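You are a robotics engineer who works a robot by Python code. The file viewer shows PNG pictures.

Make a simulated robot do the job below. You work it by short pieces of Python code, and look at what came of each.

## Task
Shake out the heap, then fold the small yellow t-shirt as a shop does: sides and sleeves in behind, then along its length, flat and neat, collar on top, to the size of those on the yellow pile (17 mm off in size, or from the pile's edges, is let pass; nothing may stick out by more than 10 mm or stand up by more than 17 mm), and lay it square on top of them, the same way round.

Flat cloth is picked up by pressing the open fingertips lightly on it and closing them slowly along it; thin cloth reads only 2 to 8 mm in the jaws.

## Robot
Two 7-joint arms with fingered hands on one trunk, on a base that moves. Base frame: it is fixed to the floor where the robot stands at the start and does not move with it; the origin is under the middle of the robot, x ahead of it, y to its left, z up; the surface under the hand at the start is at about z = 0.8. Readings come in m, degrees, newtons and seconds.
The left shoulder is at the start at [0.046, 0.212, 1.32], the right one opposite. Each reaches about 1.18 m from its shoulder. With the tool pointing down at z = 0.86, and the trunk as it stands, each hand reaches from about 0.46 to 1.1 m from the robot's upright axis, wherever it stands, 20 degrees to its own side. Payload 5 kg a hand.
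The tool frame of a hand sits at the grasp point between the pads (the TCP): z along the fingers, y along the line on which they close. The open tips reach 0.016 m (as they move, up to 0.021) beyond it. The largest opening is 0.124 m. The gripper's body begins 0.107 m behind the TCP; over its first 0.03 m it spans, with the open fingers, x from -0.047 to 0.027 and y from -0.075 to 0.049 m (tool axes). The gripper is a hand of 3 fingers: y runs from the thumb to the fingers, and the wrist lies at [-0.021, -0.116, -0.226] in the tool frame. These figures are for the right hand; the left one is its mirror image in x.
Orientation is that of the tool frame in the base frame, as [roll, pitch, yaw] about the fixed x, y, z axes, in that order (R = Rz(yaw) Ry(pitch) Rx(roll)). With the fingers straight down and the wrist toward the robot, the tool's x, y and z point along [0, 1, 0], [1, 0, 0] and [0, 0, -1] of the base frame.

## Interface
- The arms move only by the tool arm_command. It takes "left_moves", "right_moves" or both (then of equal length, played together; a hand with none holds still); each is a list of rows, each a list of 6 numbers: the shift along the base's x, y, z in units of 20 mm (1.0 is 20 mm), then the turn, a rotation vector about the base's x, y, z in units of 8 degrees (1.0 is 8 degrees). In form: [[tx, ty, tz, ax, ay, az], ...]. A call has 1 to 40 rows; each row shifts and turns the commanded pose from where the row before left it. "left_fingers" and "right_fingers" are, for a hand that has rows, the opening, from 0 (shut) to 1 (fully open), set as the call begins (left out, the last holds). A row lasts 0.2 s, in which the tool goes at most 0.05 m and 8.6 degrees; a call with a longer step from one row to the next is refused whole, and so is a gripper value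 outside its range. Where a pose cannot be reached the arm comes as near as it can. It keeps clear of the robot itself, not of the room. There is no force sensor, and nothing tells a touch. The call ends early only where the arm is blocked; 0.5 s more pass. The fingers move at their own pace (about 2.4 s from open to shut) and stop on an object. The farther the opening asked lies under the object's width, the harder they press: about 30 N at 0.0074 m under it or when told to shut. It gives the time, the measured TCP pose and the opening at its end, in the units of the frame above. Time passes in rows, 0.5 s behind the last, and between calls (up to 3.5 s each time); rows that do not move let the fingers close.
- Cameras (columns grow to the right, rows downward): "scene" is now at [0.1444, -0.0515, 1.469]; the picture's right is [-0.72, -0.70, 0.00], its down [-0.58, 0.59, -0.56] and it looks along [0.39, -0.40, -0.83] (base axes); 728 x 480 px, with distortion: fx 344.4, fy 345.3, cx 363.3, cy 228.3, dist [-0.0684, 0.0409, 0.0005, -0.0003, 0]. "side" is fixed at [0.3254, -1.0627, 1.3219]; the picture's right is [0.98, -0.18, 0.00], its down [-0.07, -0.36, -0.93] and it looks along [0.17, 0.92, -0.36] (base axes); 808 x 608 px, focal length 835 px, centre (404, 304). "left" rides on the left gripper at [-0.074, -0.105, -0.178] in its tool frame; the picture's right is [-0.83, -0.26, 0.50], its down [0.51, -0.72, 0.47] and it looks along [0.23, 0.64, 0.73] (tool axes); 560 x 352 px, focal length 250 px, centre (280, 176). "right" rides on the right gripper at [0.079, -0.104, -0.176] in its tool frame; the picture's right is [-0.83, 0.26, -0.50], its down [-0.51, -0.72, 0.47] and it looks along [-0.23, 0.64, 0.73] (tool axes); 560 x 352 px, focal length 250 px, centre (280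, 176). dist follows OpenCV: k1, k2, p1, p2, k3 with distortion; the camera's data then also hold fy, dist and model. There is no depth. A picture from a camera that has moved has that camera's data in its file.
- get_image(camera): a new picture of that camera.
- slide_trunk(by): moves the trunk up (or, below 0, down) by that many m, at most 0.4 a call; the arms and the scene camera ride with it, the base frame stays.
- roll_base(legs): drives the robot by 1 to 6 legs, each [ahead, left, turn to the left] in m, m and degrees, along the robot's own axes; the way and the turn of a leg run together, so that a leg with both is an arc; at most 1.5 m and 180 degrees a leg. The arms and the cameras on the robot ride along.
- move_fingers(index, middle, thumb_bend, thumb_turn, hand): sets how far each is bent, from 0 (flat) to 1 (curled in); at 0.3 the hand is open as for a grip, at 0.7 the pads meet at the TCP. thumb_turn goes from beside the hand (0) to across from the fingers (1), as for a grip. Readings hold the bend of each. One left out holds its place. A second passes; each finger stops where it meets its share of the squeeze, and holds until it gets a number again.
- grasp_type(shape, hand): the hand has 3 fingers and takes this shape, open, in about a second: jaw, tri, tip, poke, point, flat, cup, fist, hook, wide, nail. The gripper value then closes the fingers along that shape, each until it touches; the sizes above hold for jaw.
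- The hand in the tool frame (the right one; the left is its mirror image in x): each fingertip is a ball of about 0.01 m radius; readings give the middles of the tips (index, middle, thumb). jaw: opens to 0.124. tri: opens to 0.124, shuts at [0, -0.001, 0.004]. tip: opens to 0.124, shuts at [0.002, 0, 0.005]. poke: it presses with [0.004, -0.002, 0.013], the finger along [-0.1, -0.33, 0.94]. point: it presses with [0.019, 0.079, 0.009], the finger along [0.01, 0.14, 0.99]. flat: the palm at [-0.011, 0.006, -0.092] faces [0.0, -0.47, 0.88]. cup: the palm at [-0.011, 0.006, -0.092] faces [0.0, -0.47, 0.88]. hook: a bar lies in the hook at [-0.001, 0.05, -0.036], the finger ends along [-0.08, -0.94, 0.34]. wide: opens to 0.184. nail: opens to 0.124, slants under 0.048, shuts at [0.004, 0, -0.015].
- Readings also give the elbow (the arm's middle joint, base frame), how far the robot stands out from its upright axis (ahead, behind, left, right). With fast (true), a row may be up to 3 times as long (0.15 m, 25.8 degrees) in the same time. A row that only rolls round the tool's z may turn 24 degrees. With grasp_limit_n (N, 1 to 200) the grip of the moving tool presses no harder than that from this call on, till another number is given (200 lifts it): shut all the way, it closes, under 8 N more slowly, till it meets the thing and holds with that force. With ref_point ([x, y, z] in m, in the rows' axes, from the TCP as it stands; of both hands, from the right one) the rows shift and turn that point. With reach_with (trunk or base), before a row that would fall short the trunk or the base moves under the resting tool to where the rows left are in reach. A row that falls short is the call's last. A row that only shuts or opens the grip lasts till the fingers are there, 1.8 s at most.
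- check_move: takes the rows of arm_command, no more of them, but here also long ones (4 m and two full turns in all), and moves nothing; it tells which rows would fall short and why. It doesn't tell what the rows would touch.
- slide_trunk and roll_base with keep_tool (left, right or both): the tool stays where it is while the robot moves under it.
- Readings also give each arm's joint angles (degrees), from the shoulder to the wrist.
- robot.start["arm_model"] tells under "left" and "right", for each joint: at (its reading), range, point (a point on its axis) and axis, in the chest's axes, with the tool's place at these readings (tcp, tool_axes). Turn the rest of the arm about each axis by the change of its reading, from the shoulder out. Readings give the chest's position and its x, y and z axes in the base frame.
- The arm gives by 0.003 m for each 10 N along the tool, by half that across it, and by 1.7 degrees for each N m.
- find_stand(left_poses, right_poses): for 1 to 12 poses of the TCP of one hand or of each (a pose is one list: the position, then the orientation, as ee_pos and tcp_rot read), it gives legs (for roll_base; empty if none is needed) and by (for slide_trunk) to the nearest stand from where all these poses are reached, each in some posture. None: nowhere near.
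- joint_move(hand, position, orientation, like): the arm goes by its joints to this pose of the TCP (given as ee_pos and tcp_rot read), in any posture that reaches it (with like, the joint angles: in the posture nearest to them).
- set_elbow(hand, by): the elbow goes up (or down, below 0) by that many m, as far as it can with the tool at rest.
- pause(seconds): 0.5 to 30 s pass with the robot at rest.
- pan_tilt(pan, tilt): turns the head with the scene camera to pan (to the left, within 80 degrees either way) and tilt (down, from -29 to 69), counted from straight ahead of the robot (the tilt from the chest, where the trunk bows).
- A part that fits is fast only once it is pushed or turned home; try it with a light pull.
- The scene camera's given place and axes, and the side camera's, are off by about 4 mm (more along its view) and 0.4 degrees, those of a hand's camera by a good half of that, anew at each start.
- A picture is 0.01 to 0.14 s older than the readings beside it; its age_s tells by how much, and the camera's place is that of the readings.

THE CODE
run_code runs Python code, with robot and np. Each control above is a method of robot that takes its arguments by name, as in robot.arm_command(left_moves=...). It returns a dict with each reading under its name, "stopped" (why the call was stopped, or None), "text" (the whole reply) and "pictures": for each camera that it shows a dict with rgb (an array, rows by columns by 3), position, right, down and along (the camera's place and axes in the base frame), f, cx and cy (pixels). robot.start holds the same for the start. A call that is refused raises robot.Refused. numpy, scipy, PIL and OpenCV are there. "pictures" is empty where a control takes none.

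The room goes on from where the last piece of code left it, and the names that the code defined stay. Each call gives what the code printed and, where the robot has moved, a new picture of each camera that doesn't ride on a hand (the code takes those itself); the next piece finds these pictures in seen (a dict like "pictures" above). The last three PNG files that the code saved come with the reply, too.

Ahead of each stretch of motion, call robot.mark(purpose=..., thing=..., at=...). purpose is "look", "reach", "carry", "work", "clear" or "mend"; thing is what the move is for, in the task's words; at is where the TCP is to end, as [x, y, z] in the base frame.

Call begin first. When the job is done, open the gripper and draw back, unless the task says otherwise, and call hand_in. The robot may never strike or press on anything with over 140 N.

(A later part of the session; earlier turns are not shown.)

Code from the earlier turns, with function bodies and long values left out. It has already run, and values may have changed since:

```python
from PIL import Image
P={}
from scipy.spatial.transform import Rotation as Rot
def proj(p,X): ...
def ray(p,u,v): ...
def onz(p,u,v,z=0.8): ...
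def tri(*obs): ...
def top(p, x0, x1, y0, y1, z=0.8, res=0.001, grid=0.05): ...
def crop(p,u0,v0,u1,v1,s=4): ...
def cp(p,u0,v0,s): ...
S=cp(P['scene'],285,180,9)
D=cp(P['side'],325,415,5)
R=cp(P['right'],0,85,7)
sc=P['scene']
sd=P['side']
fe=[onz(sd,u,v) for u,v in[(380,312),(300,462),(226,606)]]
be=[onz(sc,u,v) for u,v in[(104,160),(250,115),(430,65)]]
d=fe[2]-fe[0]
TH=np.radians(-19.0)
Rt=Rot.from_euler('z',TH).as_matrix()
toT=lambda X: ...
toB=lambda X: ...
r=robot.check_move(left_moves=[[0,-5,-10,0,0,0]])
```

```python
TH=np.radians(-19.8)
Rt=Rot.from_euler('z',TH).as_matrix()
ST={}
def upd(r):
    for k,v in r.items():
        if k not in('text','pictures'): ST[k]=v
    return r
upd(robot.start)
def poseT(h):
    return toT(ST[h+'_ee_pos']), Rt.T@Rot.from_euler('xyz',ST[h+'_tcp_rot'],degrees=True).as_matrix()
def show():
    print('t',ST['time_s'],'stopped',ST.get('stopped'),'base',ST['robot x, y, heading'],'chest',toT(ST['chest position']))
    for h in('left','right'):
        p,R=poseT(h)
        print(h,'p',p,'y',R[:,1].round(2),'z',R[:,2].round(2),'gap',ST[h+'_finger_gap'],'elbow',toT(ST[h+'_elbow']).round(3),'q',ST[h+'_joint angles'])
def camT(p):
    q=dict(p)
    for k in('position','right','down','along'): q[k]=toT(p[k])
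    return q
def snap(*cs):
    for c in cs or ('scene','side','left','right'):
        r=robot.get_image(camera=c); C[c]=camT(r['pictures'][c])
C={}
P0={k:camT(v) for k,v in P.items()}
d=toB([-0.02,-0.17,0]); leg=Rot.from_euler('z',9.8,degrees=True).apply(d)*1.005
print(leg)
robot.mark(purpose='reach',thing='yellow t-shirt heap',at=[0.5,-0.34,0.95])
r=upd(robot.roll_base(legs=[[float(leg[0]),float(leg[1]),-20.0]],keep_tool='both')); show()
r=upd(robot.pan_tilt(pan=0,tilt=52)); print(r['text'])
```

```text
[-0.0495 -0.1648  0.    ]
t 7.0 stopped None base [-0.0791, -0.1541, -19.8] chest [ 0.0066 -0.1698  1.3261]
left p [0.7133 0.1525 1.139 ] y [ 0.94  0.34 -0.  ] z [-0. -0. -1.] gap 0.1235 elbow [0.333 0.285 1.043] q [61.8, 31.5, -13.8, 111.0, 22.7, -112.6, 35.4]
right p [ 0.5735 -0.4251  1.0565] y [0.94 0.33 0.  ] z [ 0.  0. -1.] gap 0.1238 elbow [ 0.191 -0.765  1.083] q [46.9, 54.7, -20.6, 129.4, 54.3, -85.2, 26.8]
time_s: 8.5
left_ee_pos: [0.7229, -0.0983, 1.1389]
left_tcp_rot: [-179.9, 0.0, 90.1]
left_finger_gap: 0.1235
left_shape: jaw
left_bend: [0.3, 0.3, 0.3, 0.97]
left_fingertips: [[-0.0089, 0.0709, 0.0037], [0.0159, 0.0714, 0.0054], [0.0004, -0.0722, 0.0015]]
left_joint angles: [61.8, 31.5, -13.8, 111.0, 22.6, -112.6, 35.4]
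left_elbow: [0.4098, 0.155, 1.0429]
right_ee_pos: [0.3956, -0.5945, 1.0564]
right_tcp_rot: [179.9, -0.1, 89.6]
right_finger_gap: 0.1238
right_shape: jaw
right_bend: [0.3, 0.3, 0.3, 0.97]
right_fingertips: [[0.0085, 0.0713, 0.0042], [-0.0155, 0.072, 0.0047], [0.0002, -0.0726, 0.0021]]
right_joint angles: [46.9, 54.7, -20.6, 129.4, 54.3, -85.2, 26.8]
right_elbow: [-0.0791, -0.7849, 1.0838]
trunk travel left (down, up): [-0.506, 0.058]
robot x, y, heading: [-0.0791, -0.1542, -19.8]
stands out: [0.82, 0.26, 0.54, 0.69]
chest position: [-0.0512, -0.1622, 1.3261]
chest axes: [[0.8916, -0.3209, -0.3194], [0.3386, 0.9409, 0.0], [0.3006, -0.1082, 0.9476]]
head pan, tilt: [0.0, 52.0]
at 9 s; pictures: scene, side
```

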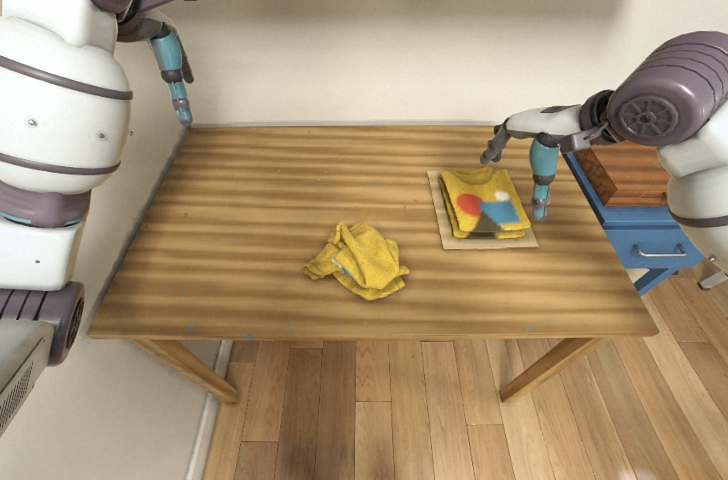

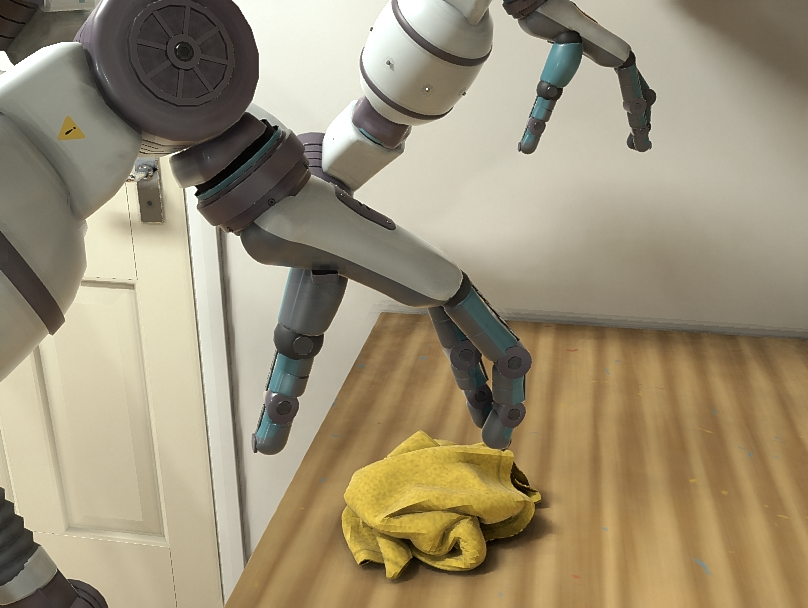

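```python
AM=robot.start['arm_model']
def chestT():
    return toT(ST['chest position']), Rt.T@np.array(ST['chest axes']).T
def fk(h,q,full=False):
    m=AM[h]; R=np.eye(3); t=np.zeros(3); pts=[];axs=[]
    for i in range(7):
        a=np.array(m['axis'][i]);a=a/np.linalg.norm(a); p=np.array(m['point'][i])
        pts.append(R@p+t); axs.append(R@a)
        Ri=Rot.from_rotvec(a*np.radians(q[i]-m['at'][i])).as_matrix()
        t=R@(p-Ri@p)+t; R=R@Ri
    c,Rc=chestT()
    pos=c+Rc@(R@np.array(m['tcp'])+t); Ro=Rc@R@np.array(m['tool_axes']).T
    pts=c+np.array(pts)@Rc.T; axs=np.array(axs)@Rc.T
    return (pos,Ro,pts,axs) if full else (pos,Ro)
def ikstep(h,q,p,R,it=6,w=None):
    q=np.array(q,float); rg=np.array(AM[h]['range'])
    for _ in range(it):
        pos,Ro,pts,axs=fk(h,q,True)
        e=np.r_[p-pos,Rot.from_matrix(R@Ro.T).as_rotvec()*0.3]
        J=np.vstack([np.cross(axs,pos-pts).T,axs.T*0.3])
        free=np.ones(7)
        for k in range(3):
            Jf=J*free
            dq=np.degrees(Jf.T@np.linalg.solve(Jf@Jf.T+1e-5*np.eye(6),e))
            bad=((q+dq<rg[:,0])&(q<=rg[:,0]+1e-6))|((q+dq>rg[:,1])&(q>=rg[:,1]-1e-6))
            if not bad.any(): break
            free[bad]=0
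        q=np.clip(q+dq,rg[:,0],rg[:,1])
    pos,Ro=fk(h,q)
    return q,np.linalg.norm(p-pos)+0.3*np.linalg.norm(Rot.from_matrix(R@Ro.T).as_rotvec())
def ori(yaw=0,pitch=0,roll=0):
    # table frame. yaw: heading of tool y; pitch>0: fingers swing forward; roll about the heading
    R0=np.array([[0,1,0],[1,0,0],[0,0,-1.]]).T
    return Rot.from_euler('ZYX',[yaw,-pitch,0],degrees=True).as_matrix()@Rot.from_euler('x',roll,degrees=True).as_matrix()@R0
def interp(p0,R0,p1,R1,n):
    rv=Rot.from_matrix(R1@R0.T).as_rotvec()
    return [(p0+(p1-p0)*s,Rot.from_rotvec(rv*s).as_matrix()@R0) for s in np.linspace(0,1,n+1)[1:]]
def simpath(h,wps,q=None,verbose=True):
    q=np.array(ST[h+'_joint angles'] if q is None else q,float); p,R=fk(h,q)
    for p1,R1 in wps:
        p1=np.array(p1,float); ey=[];er=0
        for pp,RR in interp(p,R,p1,R1,20):
            q,e=ikstep(h,q,pp,RR,3); er=max(er,e); ey.append(fk(h,q,True)[2][3])
        p,R=p1,R1; ey=np.array(ey)
        if verbose: print(h,p1,'err %.3f'%er,'elbow',ey[-1].round(3),'maxY %.3f minZ %.3f'%(ey[:,1].max(),ey[:,2].min()),'q',q.round(0))
    return q
for h in('left','right'):
    pos,Ro,pts,axs=fk(h,ST[h+'_joint angles'],True); print(pos,poseT(h)[0],pts[3],toT(ST[h+'_elbow']),pts[5])
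# does the min-norm model explain the last move?
for h in('left','right'):
    simpath(h,[poseT(h)],q=AM[h]['at'])
simpath('left',[([0.56,-0.02,0.93],ori(-30)),([0.55,-0.04,0.81],ori(-30)),([0.7,0.1,1.25],ori(-30,70))])
simpath('right',[([0.53,-0.3,0.93],ori(30)),([0.52,-0.26,0.81],ori(30)),([0.7,-0.3,1.25],ori(30,70))])
snap()
top(C['scene'],0.38,1.0,-0.65,0.15,res=0.0007,grid=0.1,z=0.8).save('t1.png')
crop(C['scene'],295,210,420,310,9).save('a.png')
crop(C['scene'],420,155,545,255,9).save('b.png')
```

```text
[0.7134 0.1521 1.1384] [0.7135 0.1524 1.1389] [0.3332 0.2844 1.0429] [0.3331 0.2847 1.0429] [0.5979 0.1328 1.3642]
[ 0.5735 -0.4252  1.0555] [ 0.5736 -0.4253  1.0564] [ 0.1912 -0.7648  1.083 ] [ 0.1915 -0.7653  1.0838] [ 0.4716 -0.4846  1.2809]
left [0.7135 0.1524 1.1389] err 0.000 elbow [0.326 0.32  1.069] maxY 0.320 minZ 1.058 q [  64.   37.  -19.  111.   29. -110.   41.]
right [ 0.5736 -0.4253  1.0564] err 0.000 elbow [ 0.191 -0.766  1.085] maxY -0.750 minZ 1.042 q [ 47.  55. -21. 129.  54. -85.  27.]
left [ 0.56 -0.02  0.93] err 0.000 elbow [0.167 0.294 0.937] maxY 0.294 minZ 0.937 q [ 34.  33. -20. 127.  37. -87.  10.]
left [ 0.55 -0.04  0.81] err 0.000 elbow [0.11  0.276 0.91 ] maxY 0.293 minZ 0.910 q [ 26.  31. -24. 121.  29. -74.   7.]
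left [0.7  0.1  1.25] err 0.000 elbow [0.136 0.37  0.988] maxY 0.370 minZ 0.914 q [ 31.  43.   1. 121.  73. -18. -17.]
right [ 0.53 -0.3   0.93] err 0.000 elbow [ 0.185 -0.705  1.003] maxY -0.705 minZ 1.003 q [ 41.  45. -34. 131.  39. -79.  24.]
right [ 0.52 -0.26  0.81] err 0.000 elbow [ 0.149 -0.669  0.956] maxY -0.669 minZ 0.956 q [ 33.  40. -41. 124.  26. -70.  24.]
right [ 0.7  -0.3   1.25] err 0.000 elbow [ 0.197 -0.666  0.974] maxY -0.666 minZ 0.961 q [ 40.  38. -16. 126.  23. -22.  25.]
at 9 s; pictures: t1.png, a.png, b.png
```

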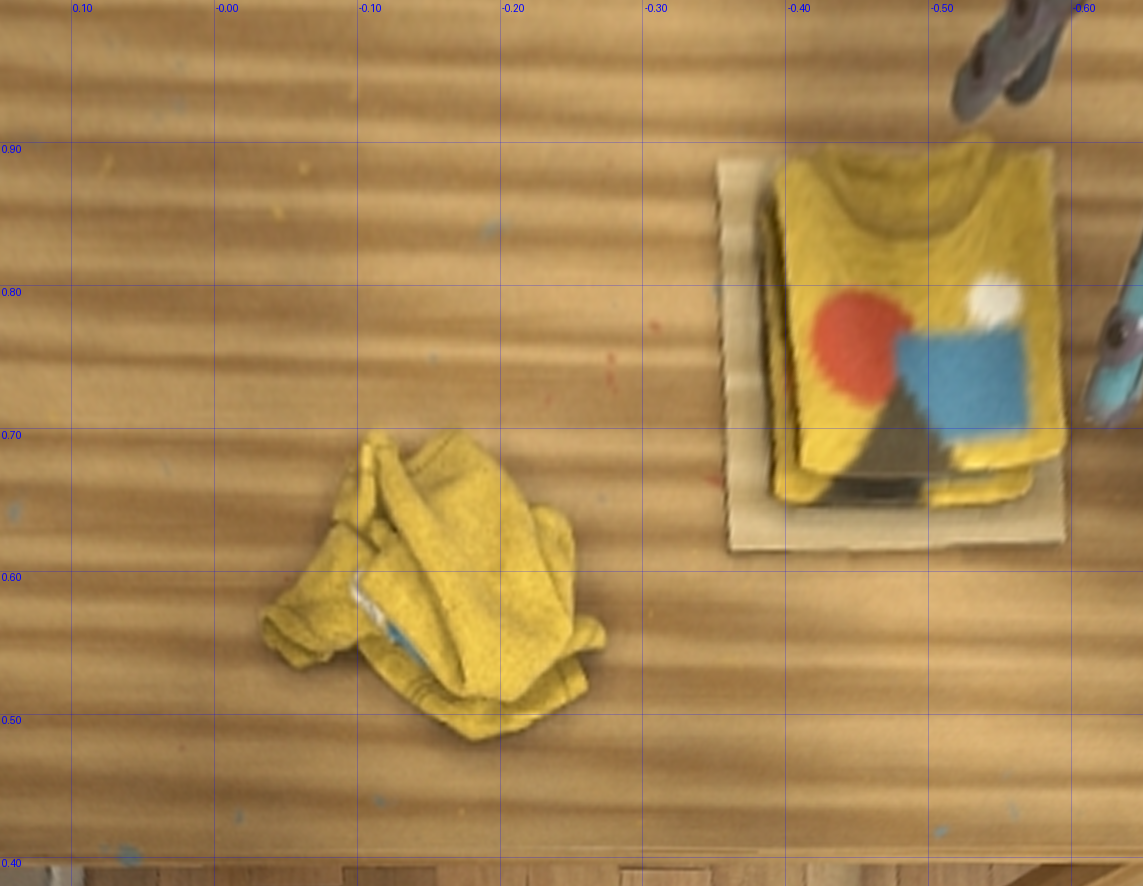

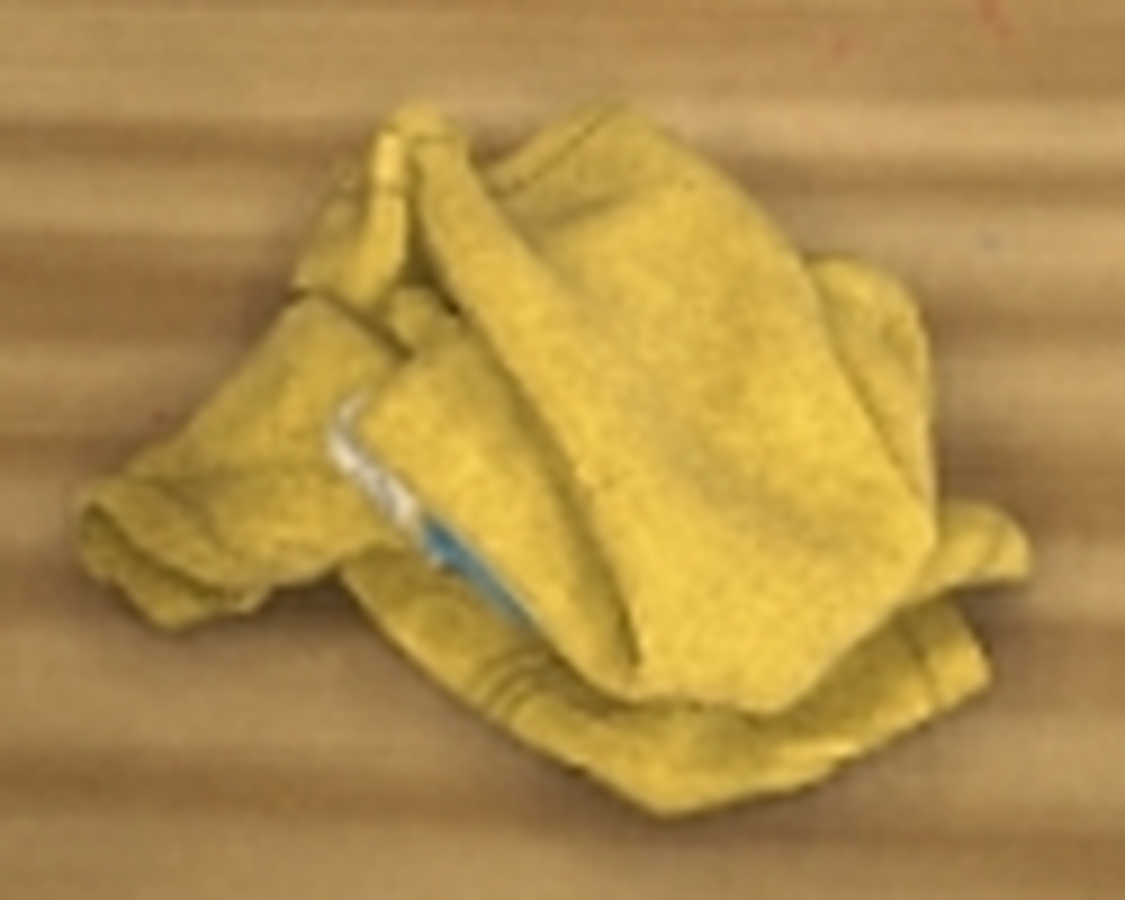

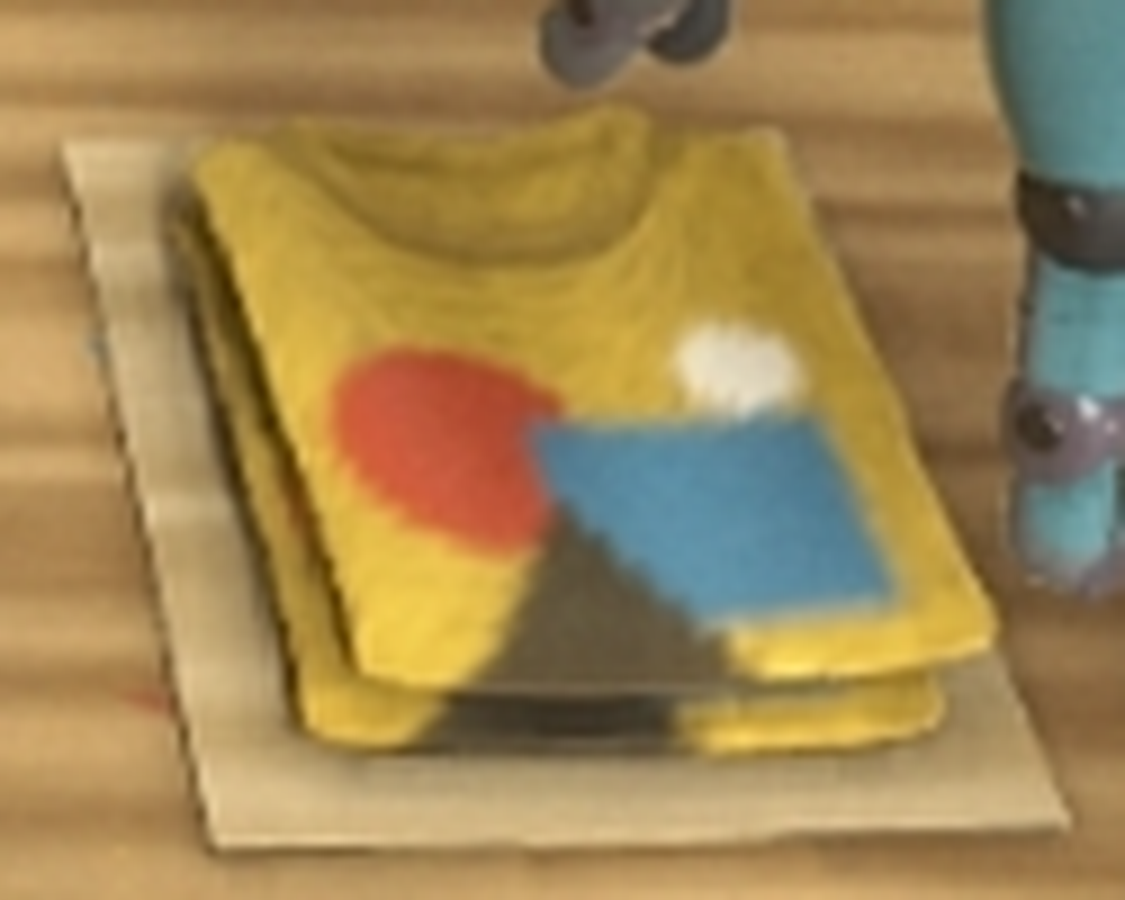

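```python
from scipy.interpolate import PchipInterpolator
CMD={h:poseT(h) for h in('left','right')}
def path(h,wps,n,ease=True,start=None):
    p0,R0=start or CMD[h]
    ps=[np.array(p0)]+[np.array(w[0],float) for w in wps]; Rs=[R0]
    for w in wps: Rs.append(Rs[-1] if w[1] is None else w[1])
    rv=[Rot.from_matrix(Rs[i+1]@Rs[i].T).as_rotvec() for i in range(len(wps))]
    L=np.r_[0,np.cumsum([max(np.linalg.norm(ps[i+1]-ps[i]),0.25*np.linalg.norm(rv[i]),1e-6) for i in range(len(wps))])]; L/=L[-1]
    f=PchipInterpolator(L,np.array(ps),axis=0)
    u=np.linspace(0,1,n+1)[1:]
    if ease: u=0.5*u+0.5*(3*u**2-2*u**3)
    out=[]
    for s in u:
        i=min(np.searchsorted(L,s,side='right')-1,len(wps)-1); a=(s-L[i])/(L[i+1]-L[i])
        out.append((f(s),Rot.from_rotvec(rv[i]*a).as_matrix()@Rs[i]))
    return out
def rows(h,poses):
    p,R=CMD[h]; out=[]
    for p1,R1 in poses:
        out.append([float(x) for x in np.r_[toB(np.array(p1)-p)/0.02,np.degrees(toB(Rot.from_matrix(R1@R.T).as_rotvec()))/8]]); p,R=np.array(p1),R1
    return out
def sim(h,poses,q=None,v=True):
    q=np.array(ST[h+'_joint angles'] if q is None else q,float); E=[];er=0;Q=[]
    for p,R in poses:
        q,e=ikstep(h,q,np.array(p),R,4); er=max(er,e); E.append(fk(h,q,True)[2][3]); Q.append(q)
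    E=np.array(E)
    if v: print('sim',h,'err %.3f'%er,'elbow',E[-1].round(3),'maxY %.3f minZ %.3f'%(E[:,1].max(),E[:,2].min()),'q',q.round(0),'q6min %.0f'%np.array(Q)[:,5].min())
    return q
def go(left=None,right=None,lf=None,rf=None,check=False,**kw):
    a={}
    for h,ps,g in(('left',left,lf),('right',right,rf)):
        if ps is not None:
            a[h+'_moves']=rows(h,ps)
            if g is not None and not check: a[h+'_fingers']=g
            if check: sim(h,ps); m=np.array(a[h+'_moves']); print('  max step %.3f m %.1f deg'%(np.linalg.norm(m[:,:3],axis=1).max()*.02,np.linalg.norm(m[:,3:],axis=1).max()*8))
    if check:
        print(robot.check_move(**a)['text']); return
    r=upd(robot.arm_command(**a,**kw))
    for h,ps in(('left',left),('right',right)):
        if ps is not None:
            CMD[h]=(np.array(ps[-1][0],float),ps[-1][1])
            print(h,'meas-cmd mm',((poseT(h)[0]-CMD[h][0])*1000).round(1),'deg',np.degrees(Rot.from_matrix(poseT(h)[1]@CMD[h][1].T).as_rotvec()).round(1),'tips',ST[h+'_fingertips'],'bend',ST[h+'_bend'])
    show(); return r
def hold(h,n): return [CMD[h]]*n
def mark(purpose,thing,at): robot.mark(purpose=purpose,thing=thing,at=[round(float(x),3) for x in toB(at)])
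S=cp(C['scene'],295,210,9); D=cp(P0['side'],325,415,5); R=cp(P0['right'],0,85,7); S0=cp(P0['scene'],285,180,9)
print('A far',*tri(S(85,500),S0(125,650),R(165,90)))
print('A near',*tri(S(170,628),S0(248,738),R(68,225)))
print('B',*tri(S(988,675),S0(1000,475),R(650,988)))
print('top near',*tri(S(770,710),S0(865,572),R(280,800)))
pr=path('right',[([0.565,-0.2,0.97],ori(35)),([0.562,-0.06,0.90],ori(45))],14)
go(right=pr,check=True)
mark('reach','t-shirt sleeve',[0.562,-0.06,0.817])
go(right=pr,rf=0.6)
snap('right','scene','side')
Image.fromarray(C['right']['rgb']).resize((1120,704),Image.LANCZOS).save('r.png')
```

```text
A far [ 0.5604 -0.0376  0.8175] [array([ 0.1, -0.6]), array([-0.6, -0.2]), array([-1.1,  1.3])]
A near [ 0.5304 -0.0579  0.8083] [array([-1., -1.]), array([-0.1, -0.7]), array([-1.3,  2.6])]
B [ 0.5143 -0.2585  0.8102] [array([-0.5, -0.2]), array([0.4, 0.1]), array([0.3, 0.1])]
top near [ 0.4885 -0.2039  0.8407] [array([-0.4, -0.1]), array([ 0.1, -0.2]), array([-0.1,  0.7])]
sim right err 0.000 elbow [ 0.309 -0.523  0.959] maxY -0.523 minZ 0.959 q [ 54.  21. -53. 115.  32. -81.  20.] q6min -87
  max step 0.035 m 2.3 deg
every row is in reach
right fingertips at the last pose, as now bent (base frame): [[0.569, -0.209, 0.896], [0.581, -0.231, 0.895], [0.443, -0.278, 0.898]]
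right meas-cmd mm [0.3 0.2 0.1] deg [-0.1 -0.1 -0.2] tips [[0.0071, 0.0467, 0.0046], [-0.015, 0.0468, 0.0051], [0.0007, -0.0476, 0.004]] bend [0.46, 0.46, 0.46, 0.99]
t 11.8 stopped None base [-0.0791, -0.1541, -19.8] chest [ 0.0068 -0.1697  1.3261]
left p [0.7135 0.1527 1.139 ] y [ 0.94  0.34 -0.  ] z [-0. -0. -1.] gap 0.1235 elbow [0.333 0.285 1.043] q [61.8, 31.5, -13.8, 111.0, 22.6, -112.6, 35.4]
right p [ 0.5623 -0.0598  0.9001] y [ 0.71  0.7  -0.  ] z [ 0. -0. -1.] gap 0.0759 elbow [ 0.306 -0.52   0.957] q [53.7, 20.2, -52.8, 115.1, 31.2, -81.0, 19.3]
at 12 s; pictures: scene, side, r.png
```

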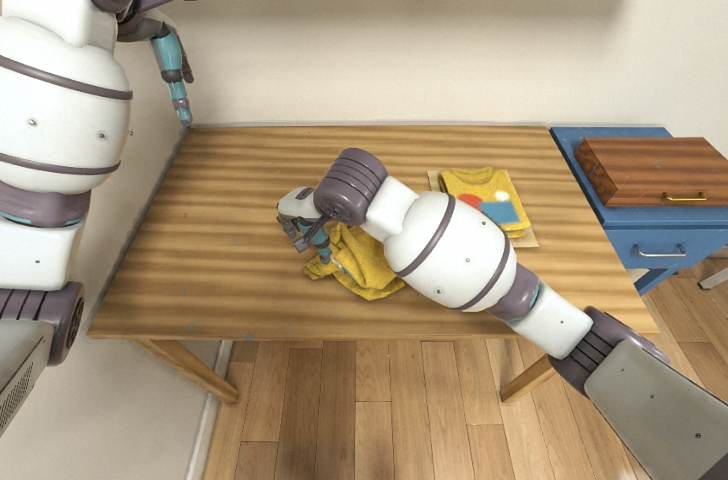

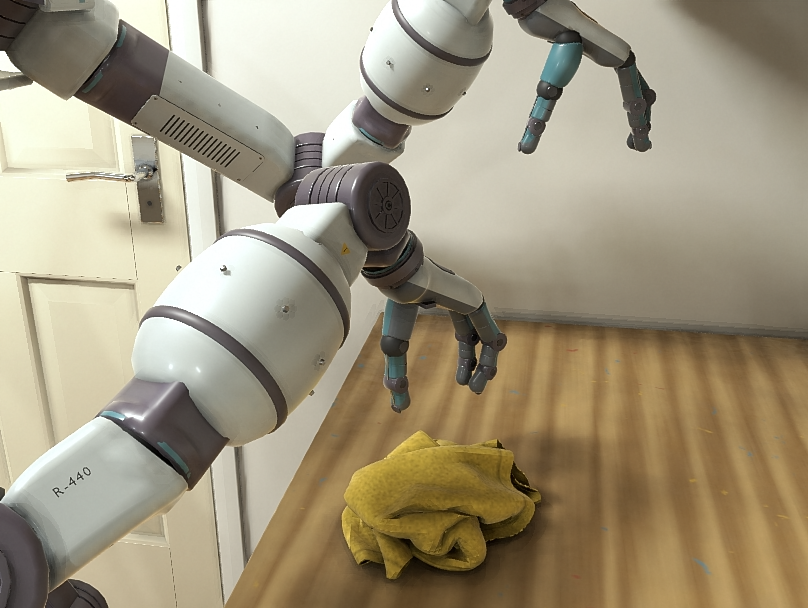

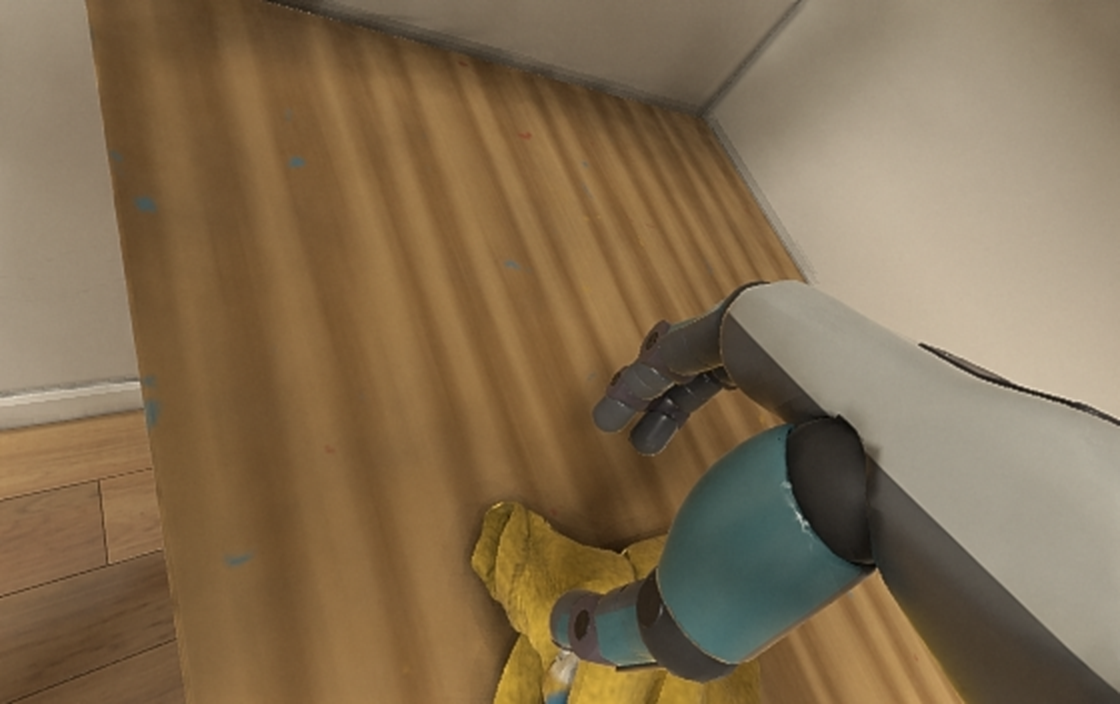

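```python
top(C['right'],0.46,0.68,-0.18,0.04,z=0.812,res=0.0003,grid=0.02).save('t1.png')
go(right=path('right',[([0.556,-0.058,0.8195],ori(42))],6))
for g in (0.4,0.2,0.0):
    go(right=hold('right',2 if g else 3),rf=g)
snap('right')
Image.fromarray(C['right']['rgb']).resize((1120,704),Image.LANCZOS).save('r.png')
```

```text
right meas-cmd mm [ 0.2 -0.5  0.3] deg [-0.1  0.1  0.1] tips [[0.0071, 0.0467, 0.0046], [-0.015, 0.0468, 0.0051], [0.0007, -0.0476, 0.004]] bend [0.46, 0.46, 0.46, 0.99]
t 13.4 stopped None base [-0.0791, -0.1542, -19.8] chest [ 0.007  -0.17    1.3256]
left p [0.7135 0.1524 1.1391] y [ 0.94  0.34 -0.  ] z [-0. -0. -1.] gap 0.1235 elbow [0.333 0.285 1.043] q [61.9, 31.5, -13.8, 111.0, 22.7, -112.7, 35.4]
right p [ 0.5562 -0.0585  0.8198] y [ 0.74  0.67 -0.  ] z [-0. -0. -1.] gap 0.0759 elbow [ 0.272 -0.523  0.932] q [48.6, 20.7, -55.4, 110.9, 25.0, -73.9, 20.7]
right meas-cmd mm [ 0.1 -0.4  0.2] deg [-0.1  0.1  0.1] tips [[0.0083, 0.0343, 0.0048], [-0.0153, 0.0341, 0.0056], [-0.0003, -0.0351, 0.004]] bend [0.54, 0.54, 0.54, 1.0]
t 14.7 stopped None base [-0.0791, -0.1542, -19.8] chest [ 0.0072 -0.1698  1.3258]
left p [0.7135 0.1524 1.1389] y [ 0.94  0.34 -0.  ] z [-0. -0. -1.] gap 0.1235 elbow [0.333 0.285 1.043] q [61.9, 31.5, -13.8, 111.0, 22.7, -112.7, 35.4]
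right p [ 0.5561 -0.0584  0.8197] y [ 0.74  0.67 -0.  ] z [-0. -0. -1.] gap 0.0484 elbow [ 0.271 -0.523  0.932] q [48.6, 20.7, -55.4, 110.9, 25.0, -73.9, 20.7]
right meas-cmd mm [ 0.1 -0.4  0.2] deg [-0.1  0.1  0.1] tips [[0.0074, 0.0096, 0.0016], [-0.015, 0.0173, 0.0018], [0.0022, -0.009, 0.0001]] bend [0.71, 0.67, 0.65, 1.0]
t 15.8 stopped None base [-0.0791, -0.1542, -19.8] chest [ 0.0072 -0.1698  1.3258]
left p [0.7135 0.1524 1.1389] y [ 0.94  0.34 -0.  ] z [-0. -0. -1.] gap 0.1235 elbow [0.333 0.285 1.043] q [61.9, 31.5, -13.8, 111.0, 22.7, -112.7, 35.4]
right p [ 0.5561 -0.0584  0.8197] y [ 0.74  0.67 -0.  ] z [-0. -0. -1.] gap 0.0221 elbow [ 0.271 -0.523  0.932] q [48.6, 20.7, -55.4, 110.9, 25.0, -73.9, 20.7]
right meas-cmd mm [ 0.1 -0.4  0.2] deg [-0.1  0.1  0.1] tips [[0.0106, 0.0045, 0.0032], [-0.0163, 0.0104, 0.003], [-0.0017, -0.007, 0.0012]] bend [0.71, 0.7, 0.69, 1.0]
t 17.5 stopped None base [-0.0791, -0.1542, -19.8] chest [ 0.0072 -0.1698  1.3258]
left p [0.7135 0.1524 1.1389] y [ 0.94  0.34 -0.  ] z [-0. -0. -1.] gap 0.1235 elbow [0.333 0.285 1.043] q [61.9, 31.5, -13.8, 111.0, 22.7, -112.7, 35.4]
right p [ 0.5561 -0.0584  0.8197] y [ 0.74  0.67 -0.  ] z [-0. -0. -1.] gap 0.0042 elbow [ 0.271 -0.523  0.932] q [48.6, 20.7, -55.4, 110.9, 25.0, -73.9, 20.7]
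at 18 s; pictures: scene, side, t1.png, r.png
```

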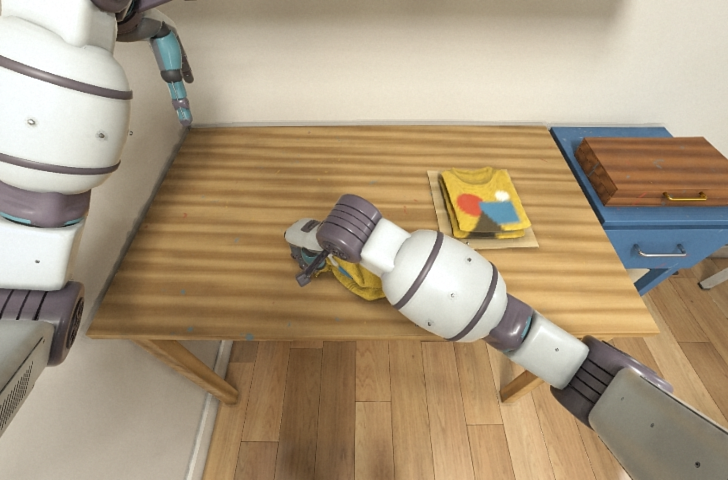

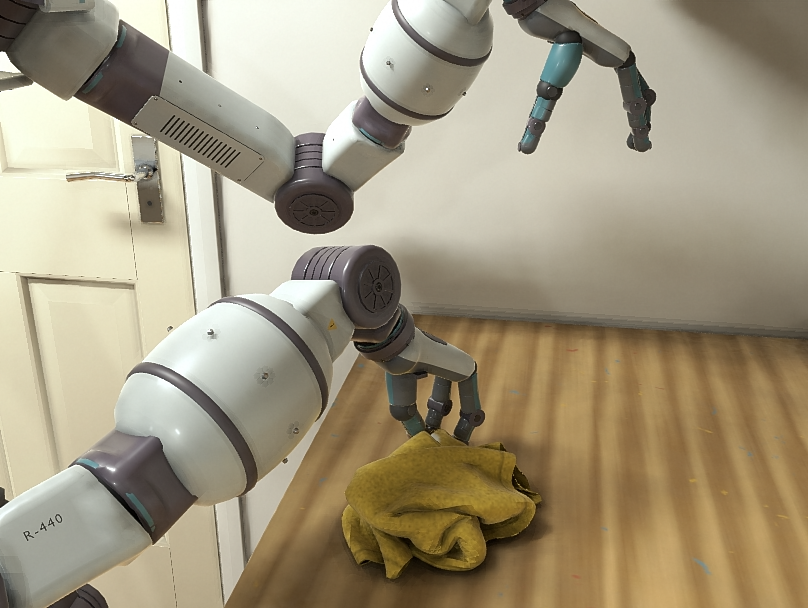

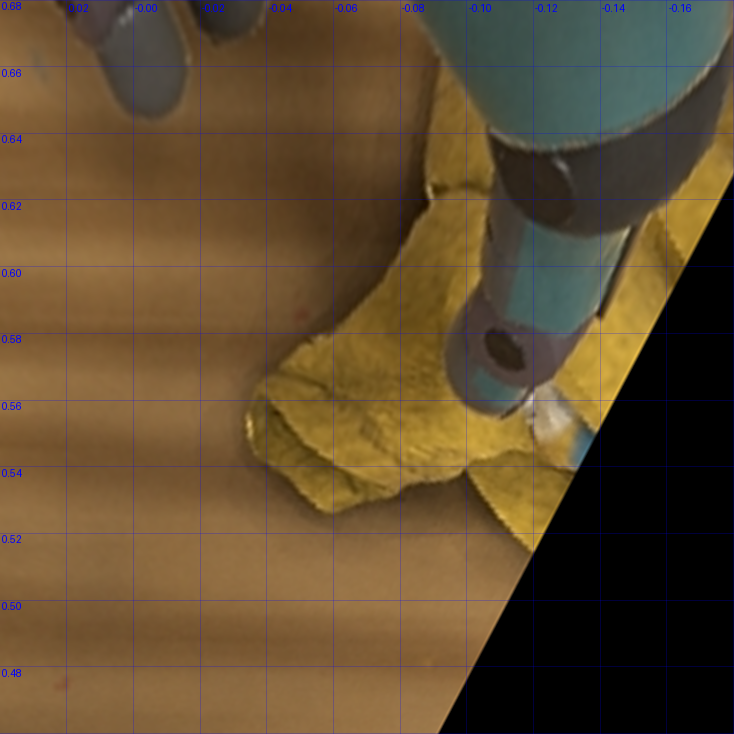

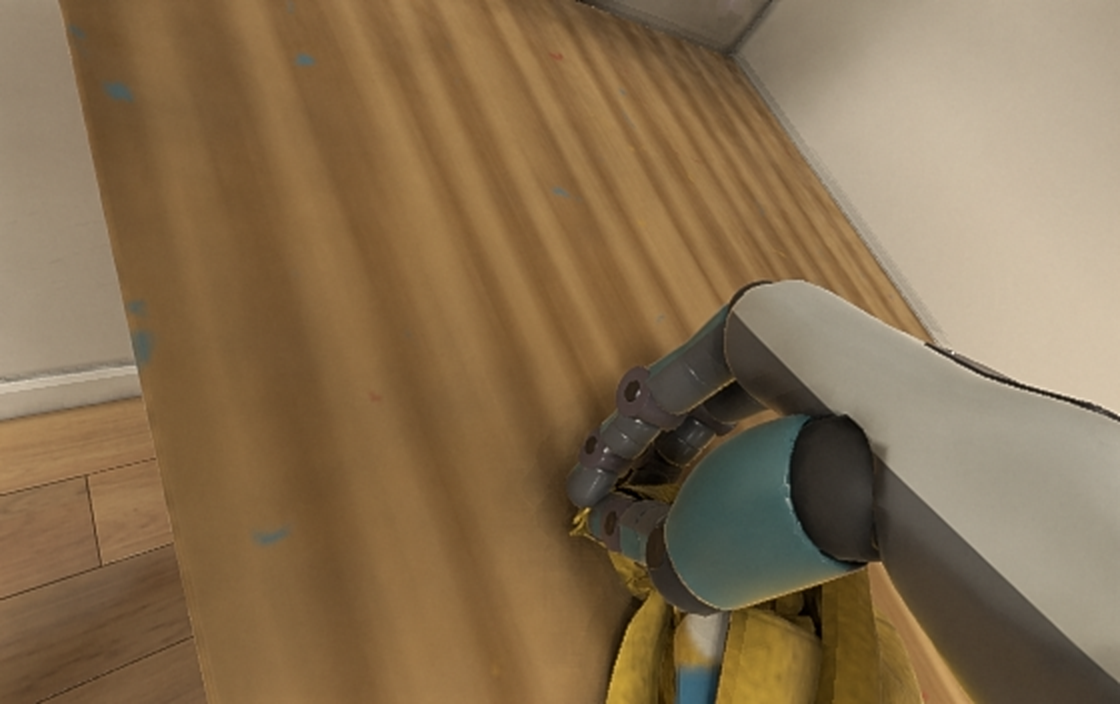

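```python
pr=path('right',[([0.565,-0.07,0.93],ori(42,5)),([0.68,-0.22,1.10],ori(45,40))],16)
go(right=pr,check=True)
mark('work','t-shirt heap',[0.68,-0.22,1.10])
go(right=pr)
snap()
crop(C['scene'],270,110,470,320,5).save('a.png')
Image.fromarray(C['right']['rgb']).resize((1120,704),Image.LANCZOS).save('r.png')
```

```text
sim right err 0.000 elbow [ 0.242 -0.684  1.016] maxY -0.524 minZ 0.934 q [ 49.  41. -31. 121.  51. -40.   5.] q6min -79
  max step 0.028 m 3.9 deg
every row is in reach
right fingertips at the last pose, as now bent (base frame): [[0.563, -0.431, 1.098], [0.584, -0.446, 1.103], [0.566, -0.445, 1.098]]
right meas-cmd mm [-0.2 -0.5 -0.5] deg [ 0.1  0.1 -0.1] tips [[0.0106, -0.0035, 0.0012], [-0.0175, 0.0128, 0.0062], [-0.0045, -0.0007, -0.0002]] bend [0.73, 0.67, 0.73, 1.0]
t 22.7 stopped None base [-0.0791, -0.1542, -19.8] chest [ 0.0065 -0.1698  1.3264]
left p [0.7135 0.1525 1.1388] y [ 0.94  0.34 -0.  ] z [-0. -0. -1.] gap 0.1235 elbow [0.333 0.285 1.043] q [61.8, 31.5, -13.8, 111.0, 22.6, -112.5, 35.4]
right p [ 0.6798 -0.2205  1.0995] y [0.54 0.54 0.64] z [ 0.45  0.46 -0.77] gap 0.0 elbow [ 0.241 -0.684  1.015] q [49.1, 41.3, -31.1, 120.6, 51.4, -40.0, 5.3]
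at 24 s; pictures: scene, side, a.png, r.png
```

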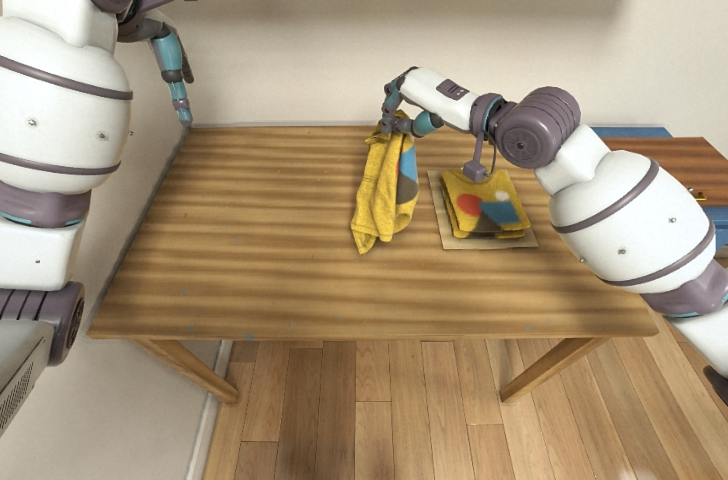

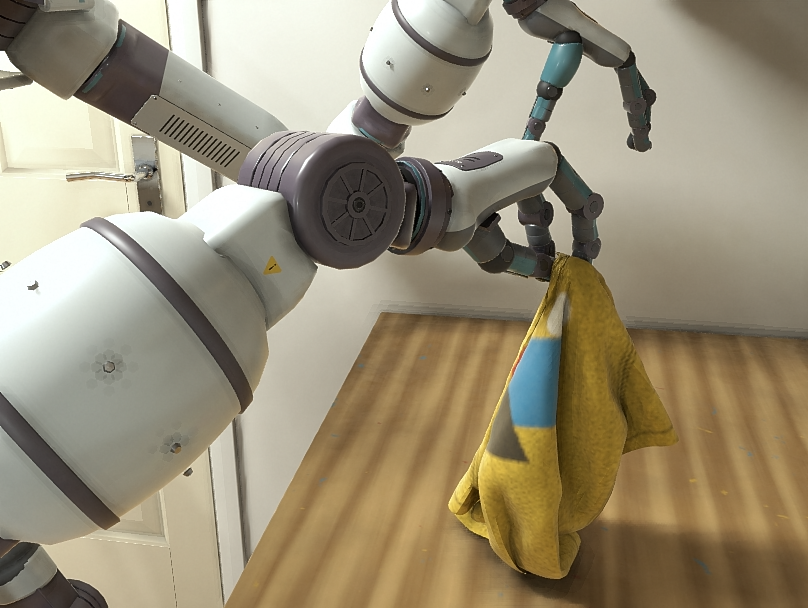

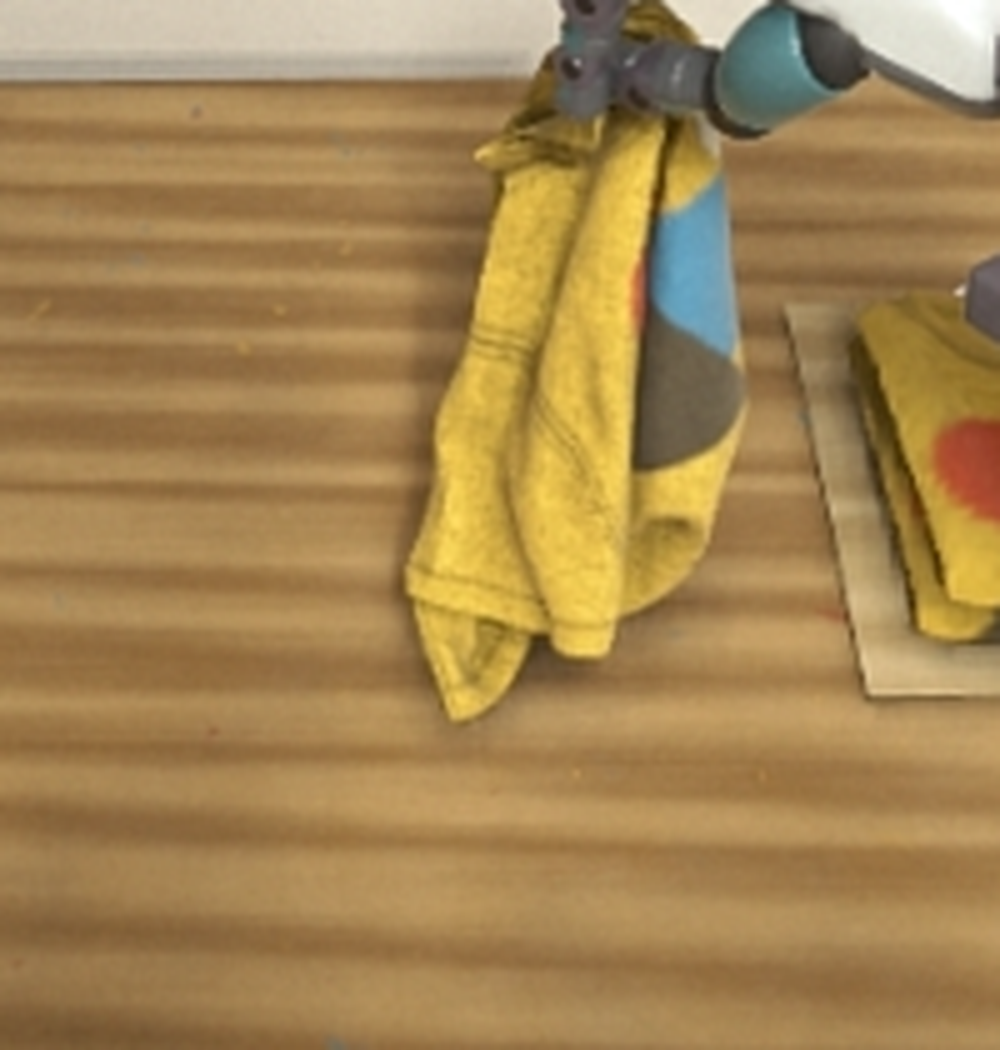

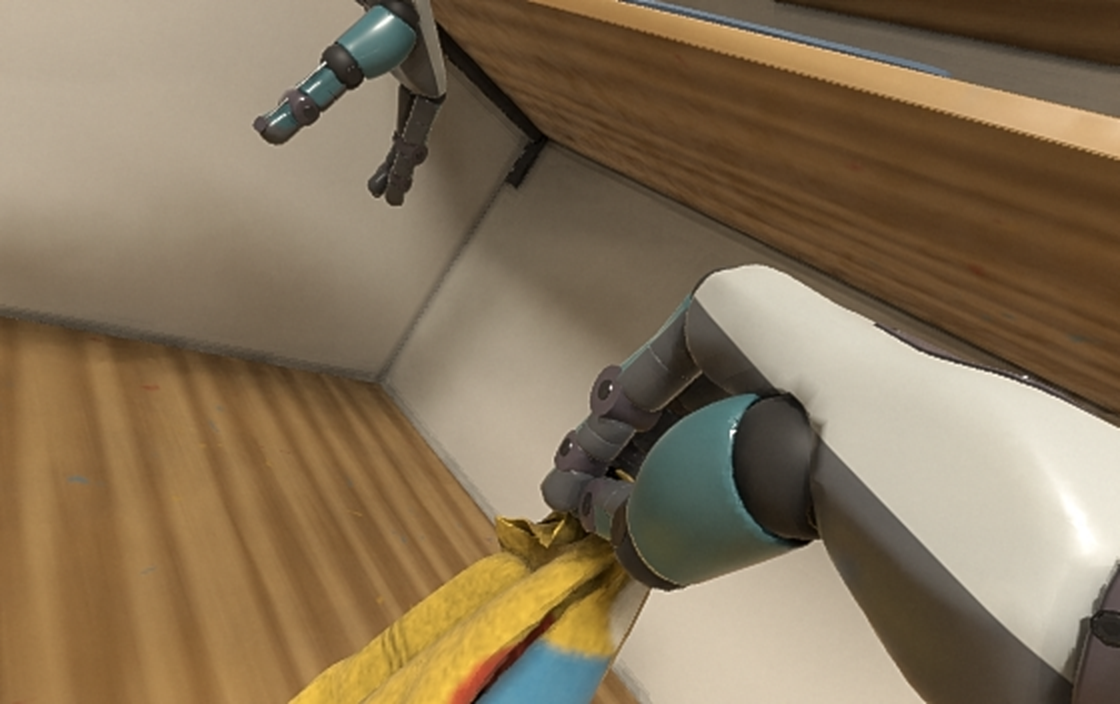

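```python
crop(C['side'],430,230,700,600,3).save('a.png')
crop(C['scene'],340,95,440,265,7).save('b.png')
crop(C['right'],130,200,380,352,5).save('c.png')
# shelf
r=C['right']
print(tri((r,271,70),(P0['left'],142,-4)) )
for u,v in[(271,70),(256,93),(221,15),(560,80),(400,40),(290,2)]:
    d=ray(r,u,v);o=r['position']
    print((u,v),'on back wall',o+d*(1.11-o[0])/d[0],'on left wall',o+d*(0.39-o[1])/d[1], 'dir',d)
print(o)
```

```text
(array([0.9844, 0.2566, 1.2933]), [array([-6.9,  0.7]), array([ -0.3, -19.8])])
(271, 70) on back wall [1.11   0.3657 1.3348] on left wall [1.1334 0.39   1.3407] dir [0.6826 0.71   0.1732]
(256, 93) on back wall [1.11   0.3698 1.243 ] on left wall [1.1293 0.39   1.2451] dir [0.6889 0.7209 0.0753]
(221, 15) on back wall [1.11   0.7887 1.4503] on left wall [0.8763 0.39   1.3485] dir [0.4938 0.8425 0.2152]
(560, 80) on back wall [ 1.11   -0.3045  1.5471] on left wall [-44.6091   0.39   -25.3368] dir [ 0.8619 -0.0131  0.5068]
(400, 40) on back wall [1.11   0.0233 1.5418] on left wall [1.842  0.39   1.9662] dir [0.7938 0.3976 0.4602]
(290, 2) on back wall [1.11   0.4591 1.5694] on left wall [1.0518 0.39   1.5332] dir [0.5979 0.7097 0.3726]
[ 0.4749 -0.2949  1.1736]
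at 24 s; pictures: a.png, b.png, c.png
```

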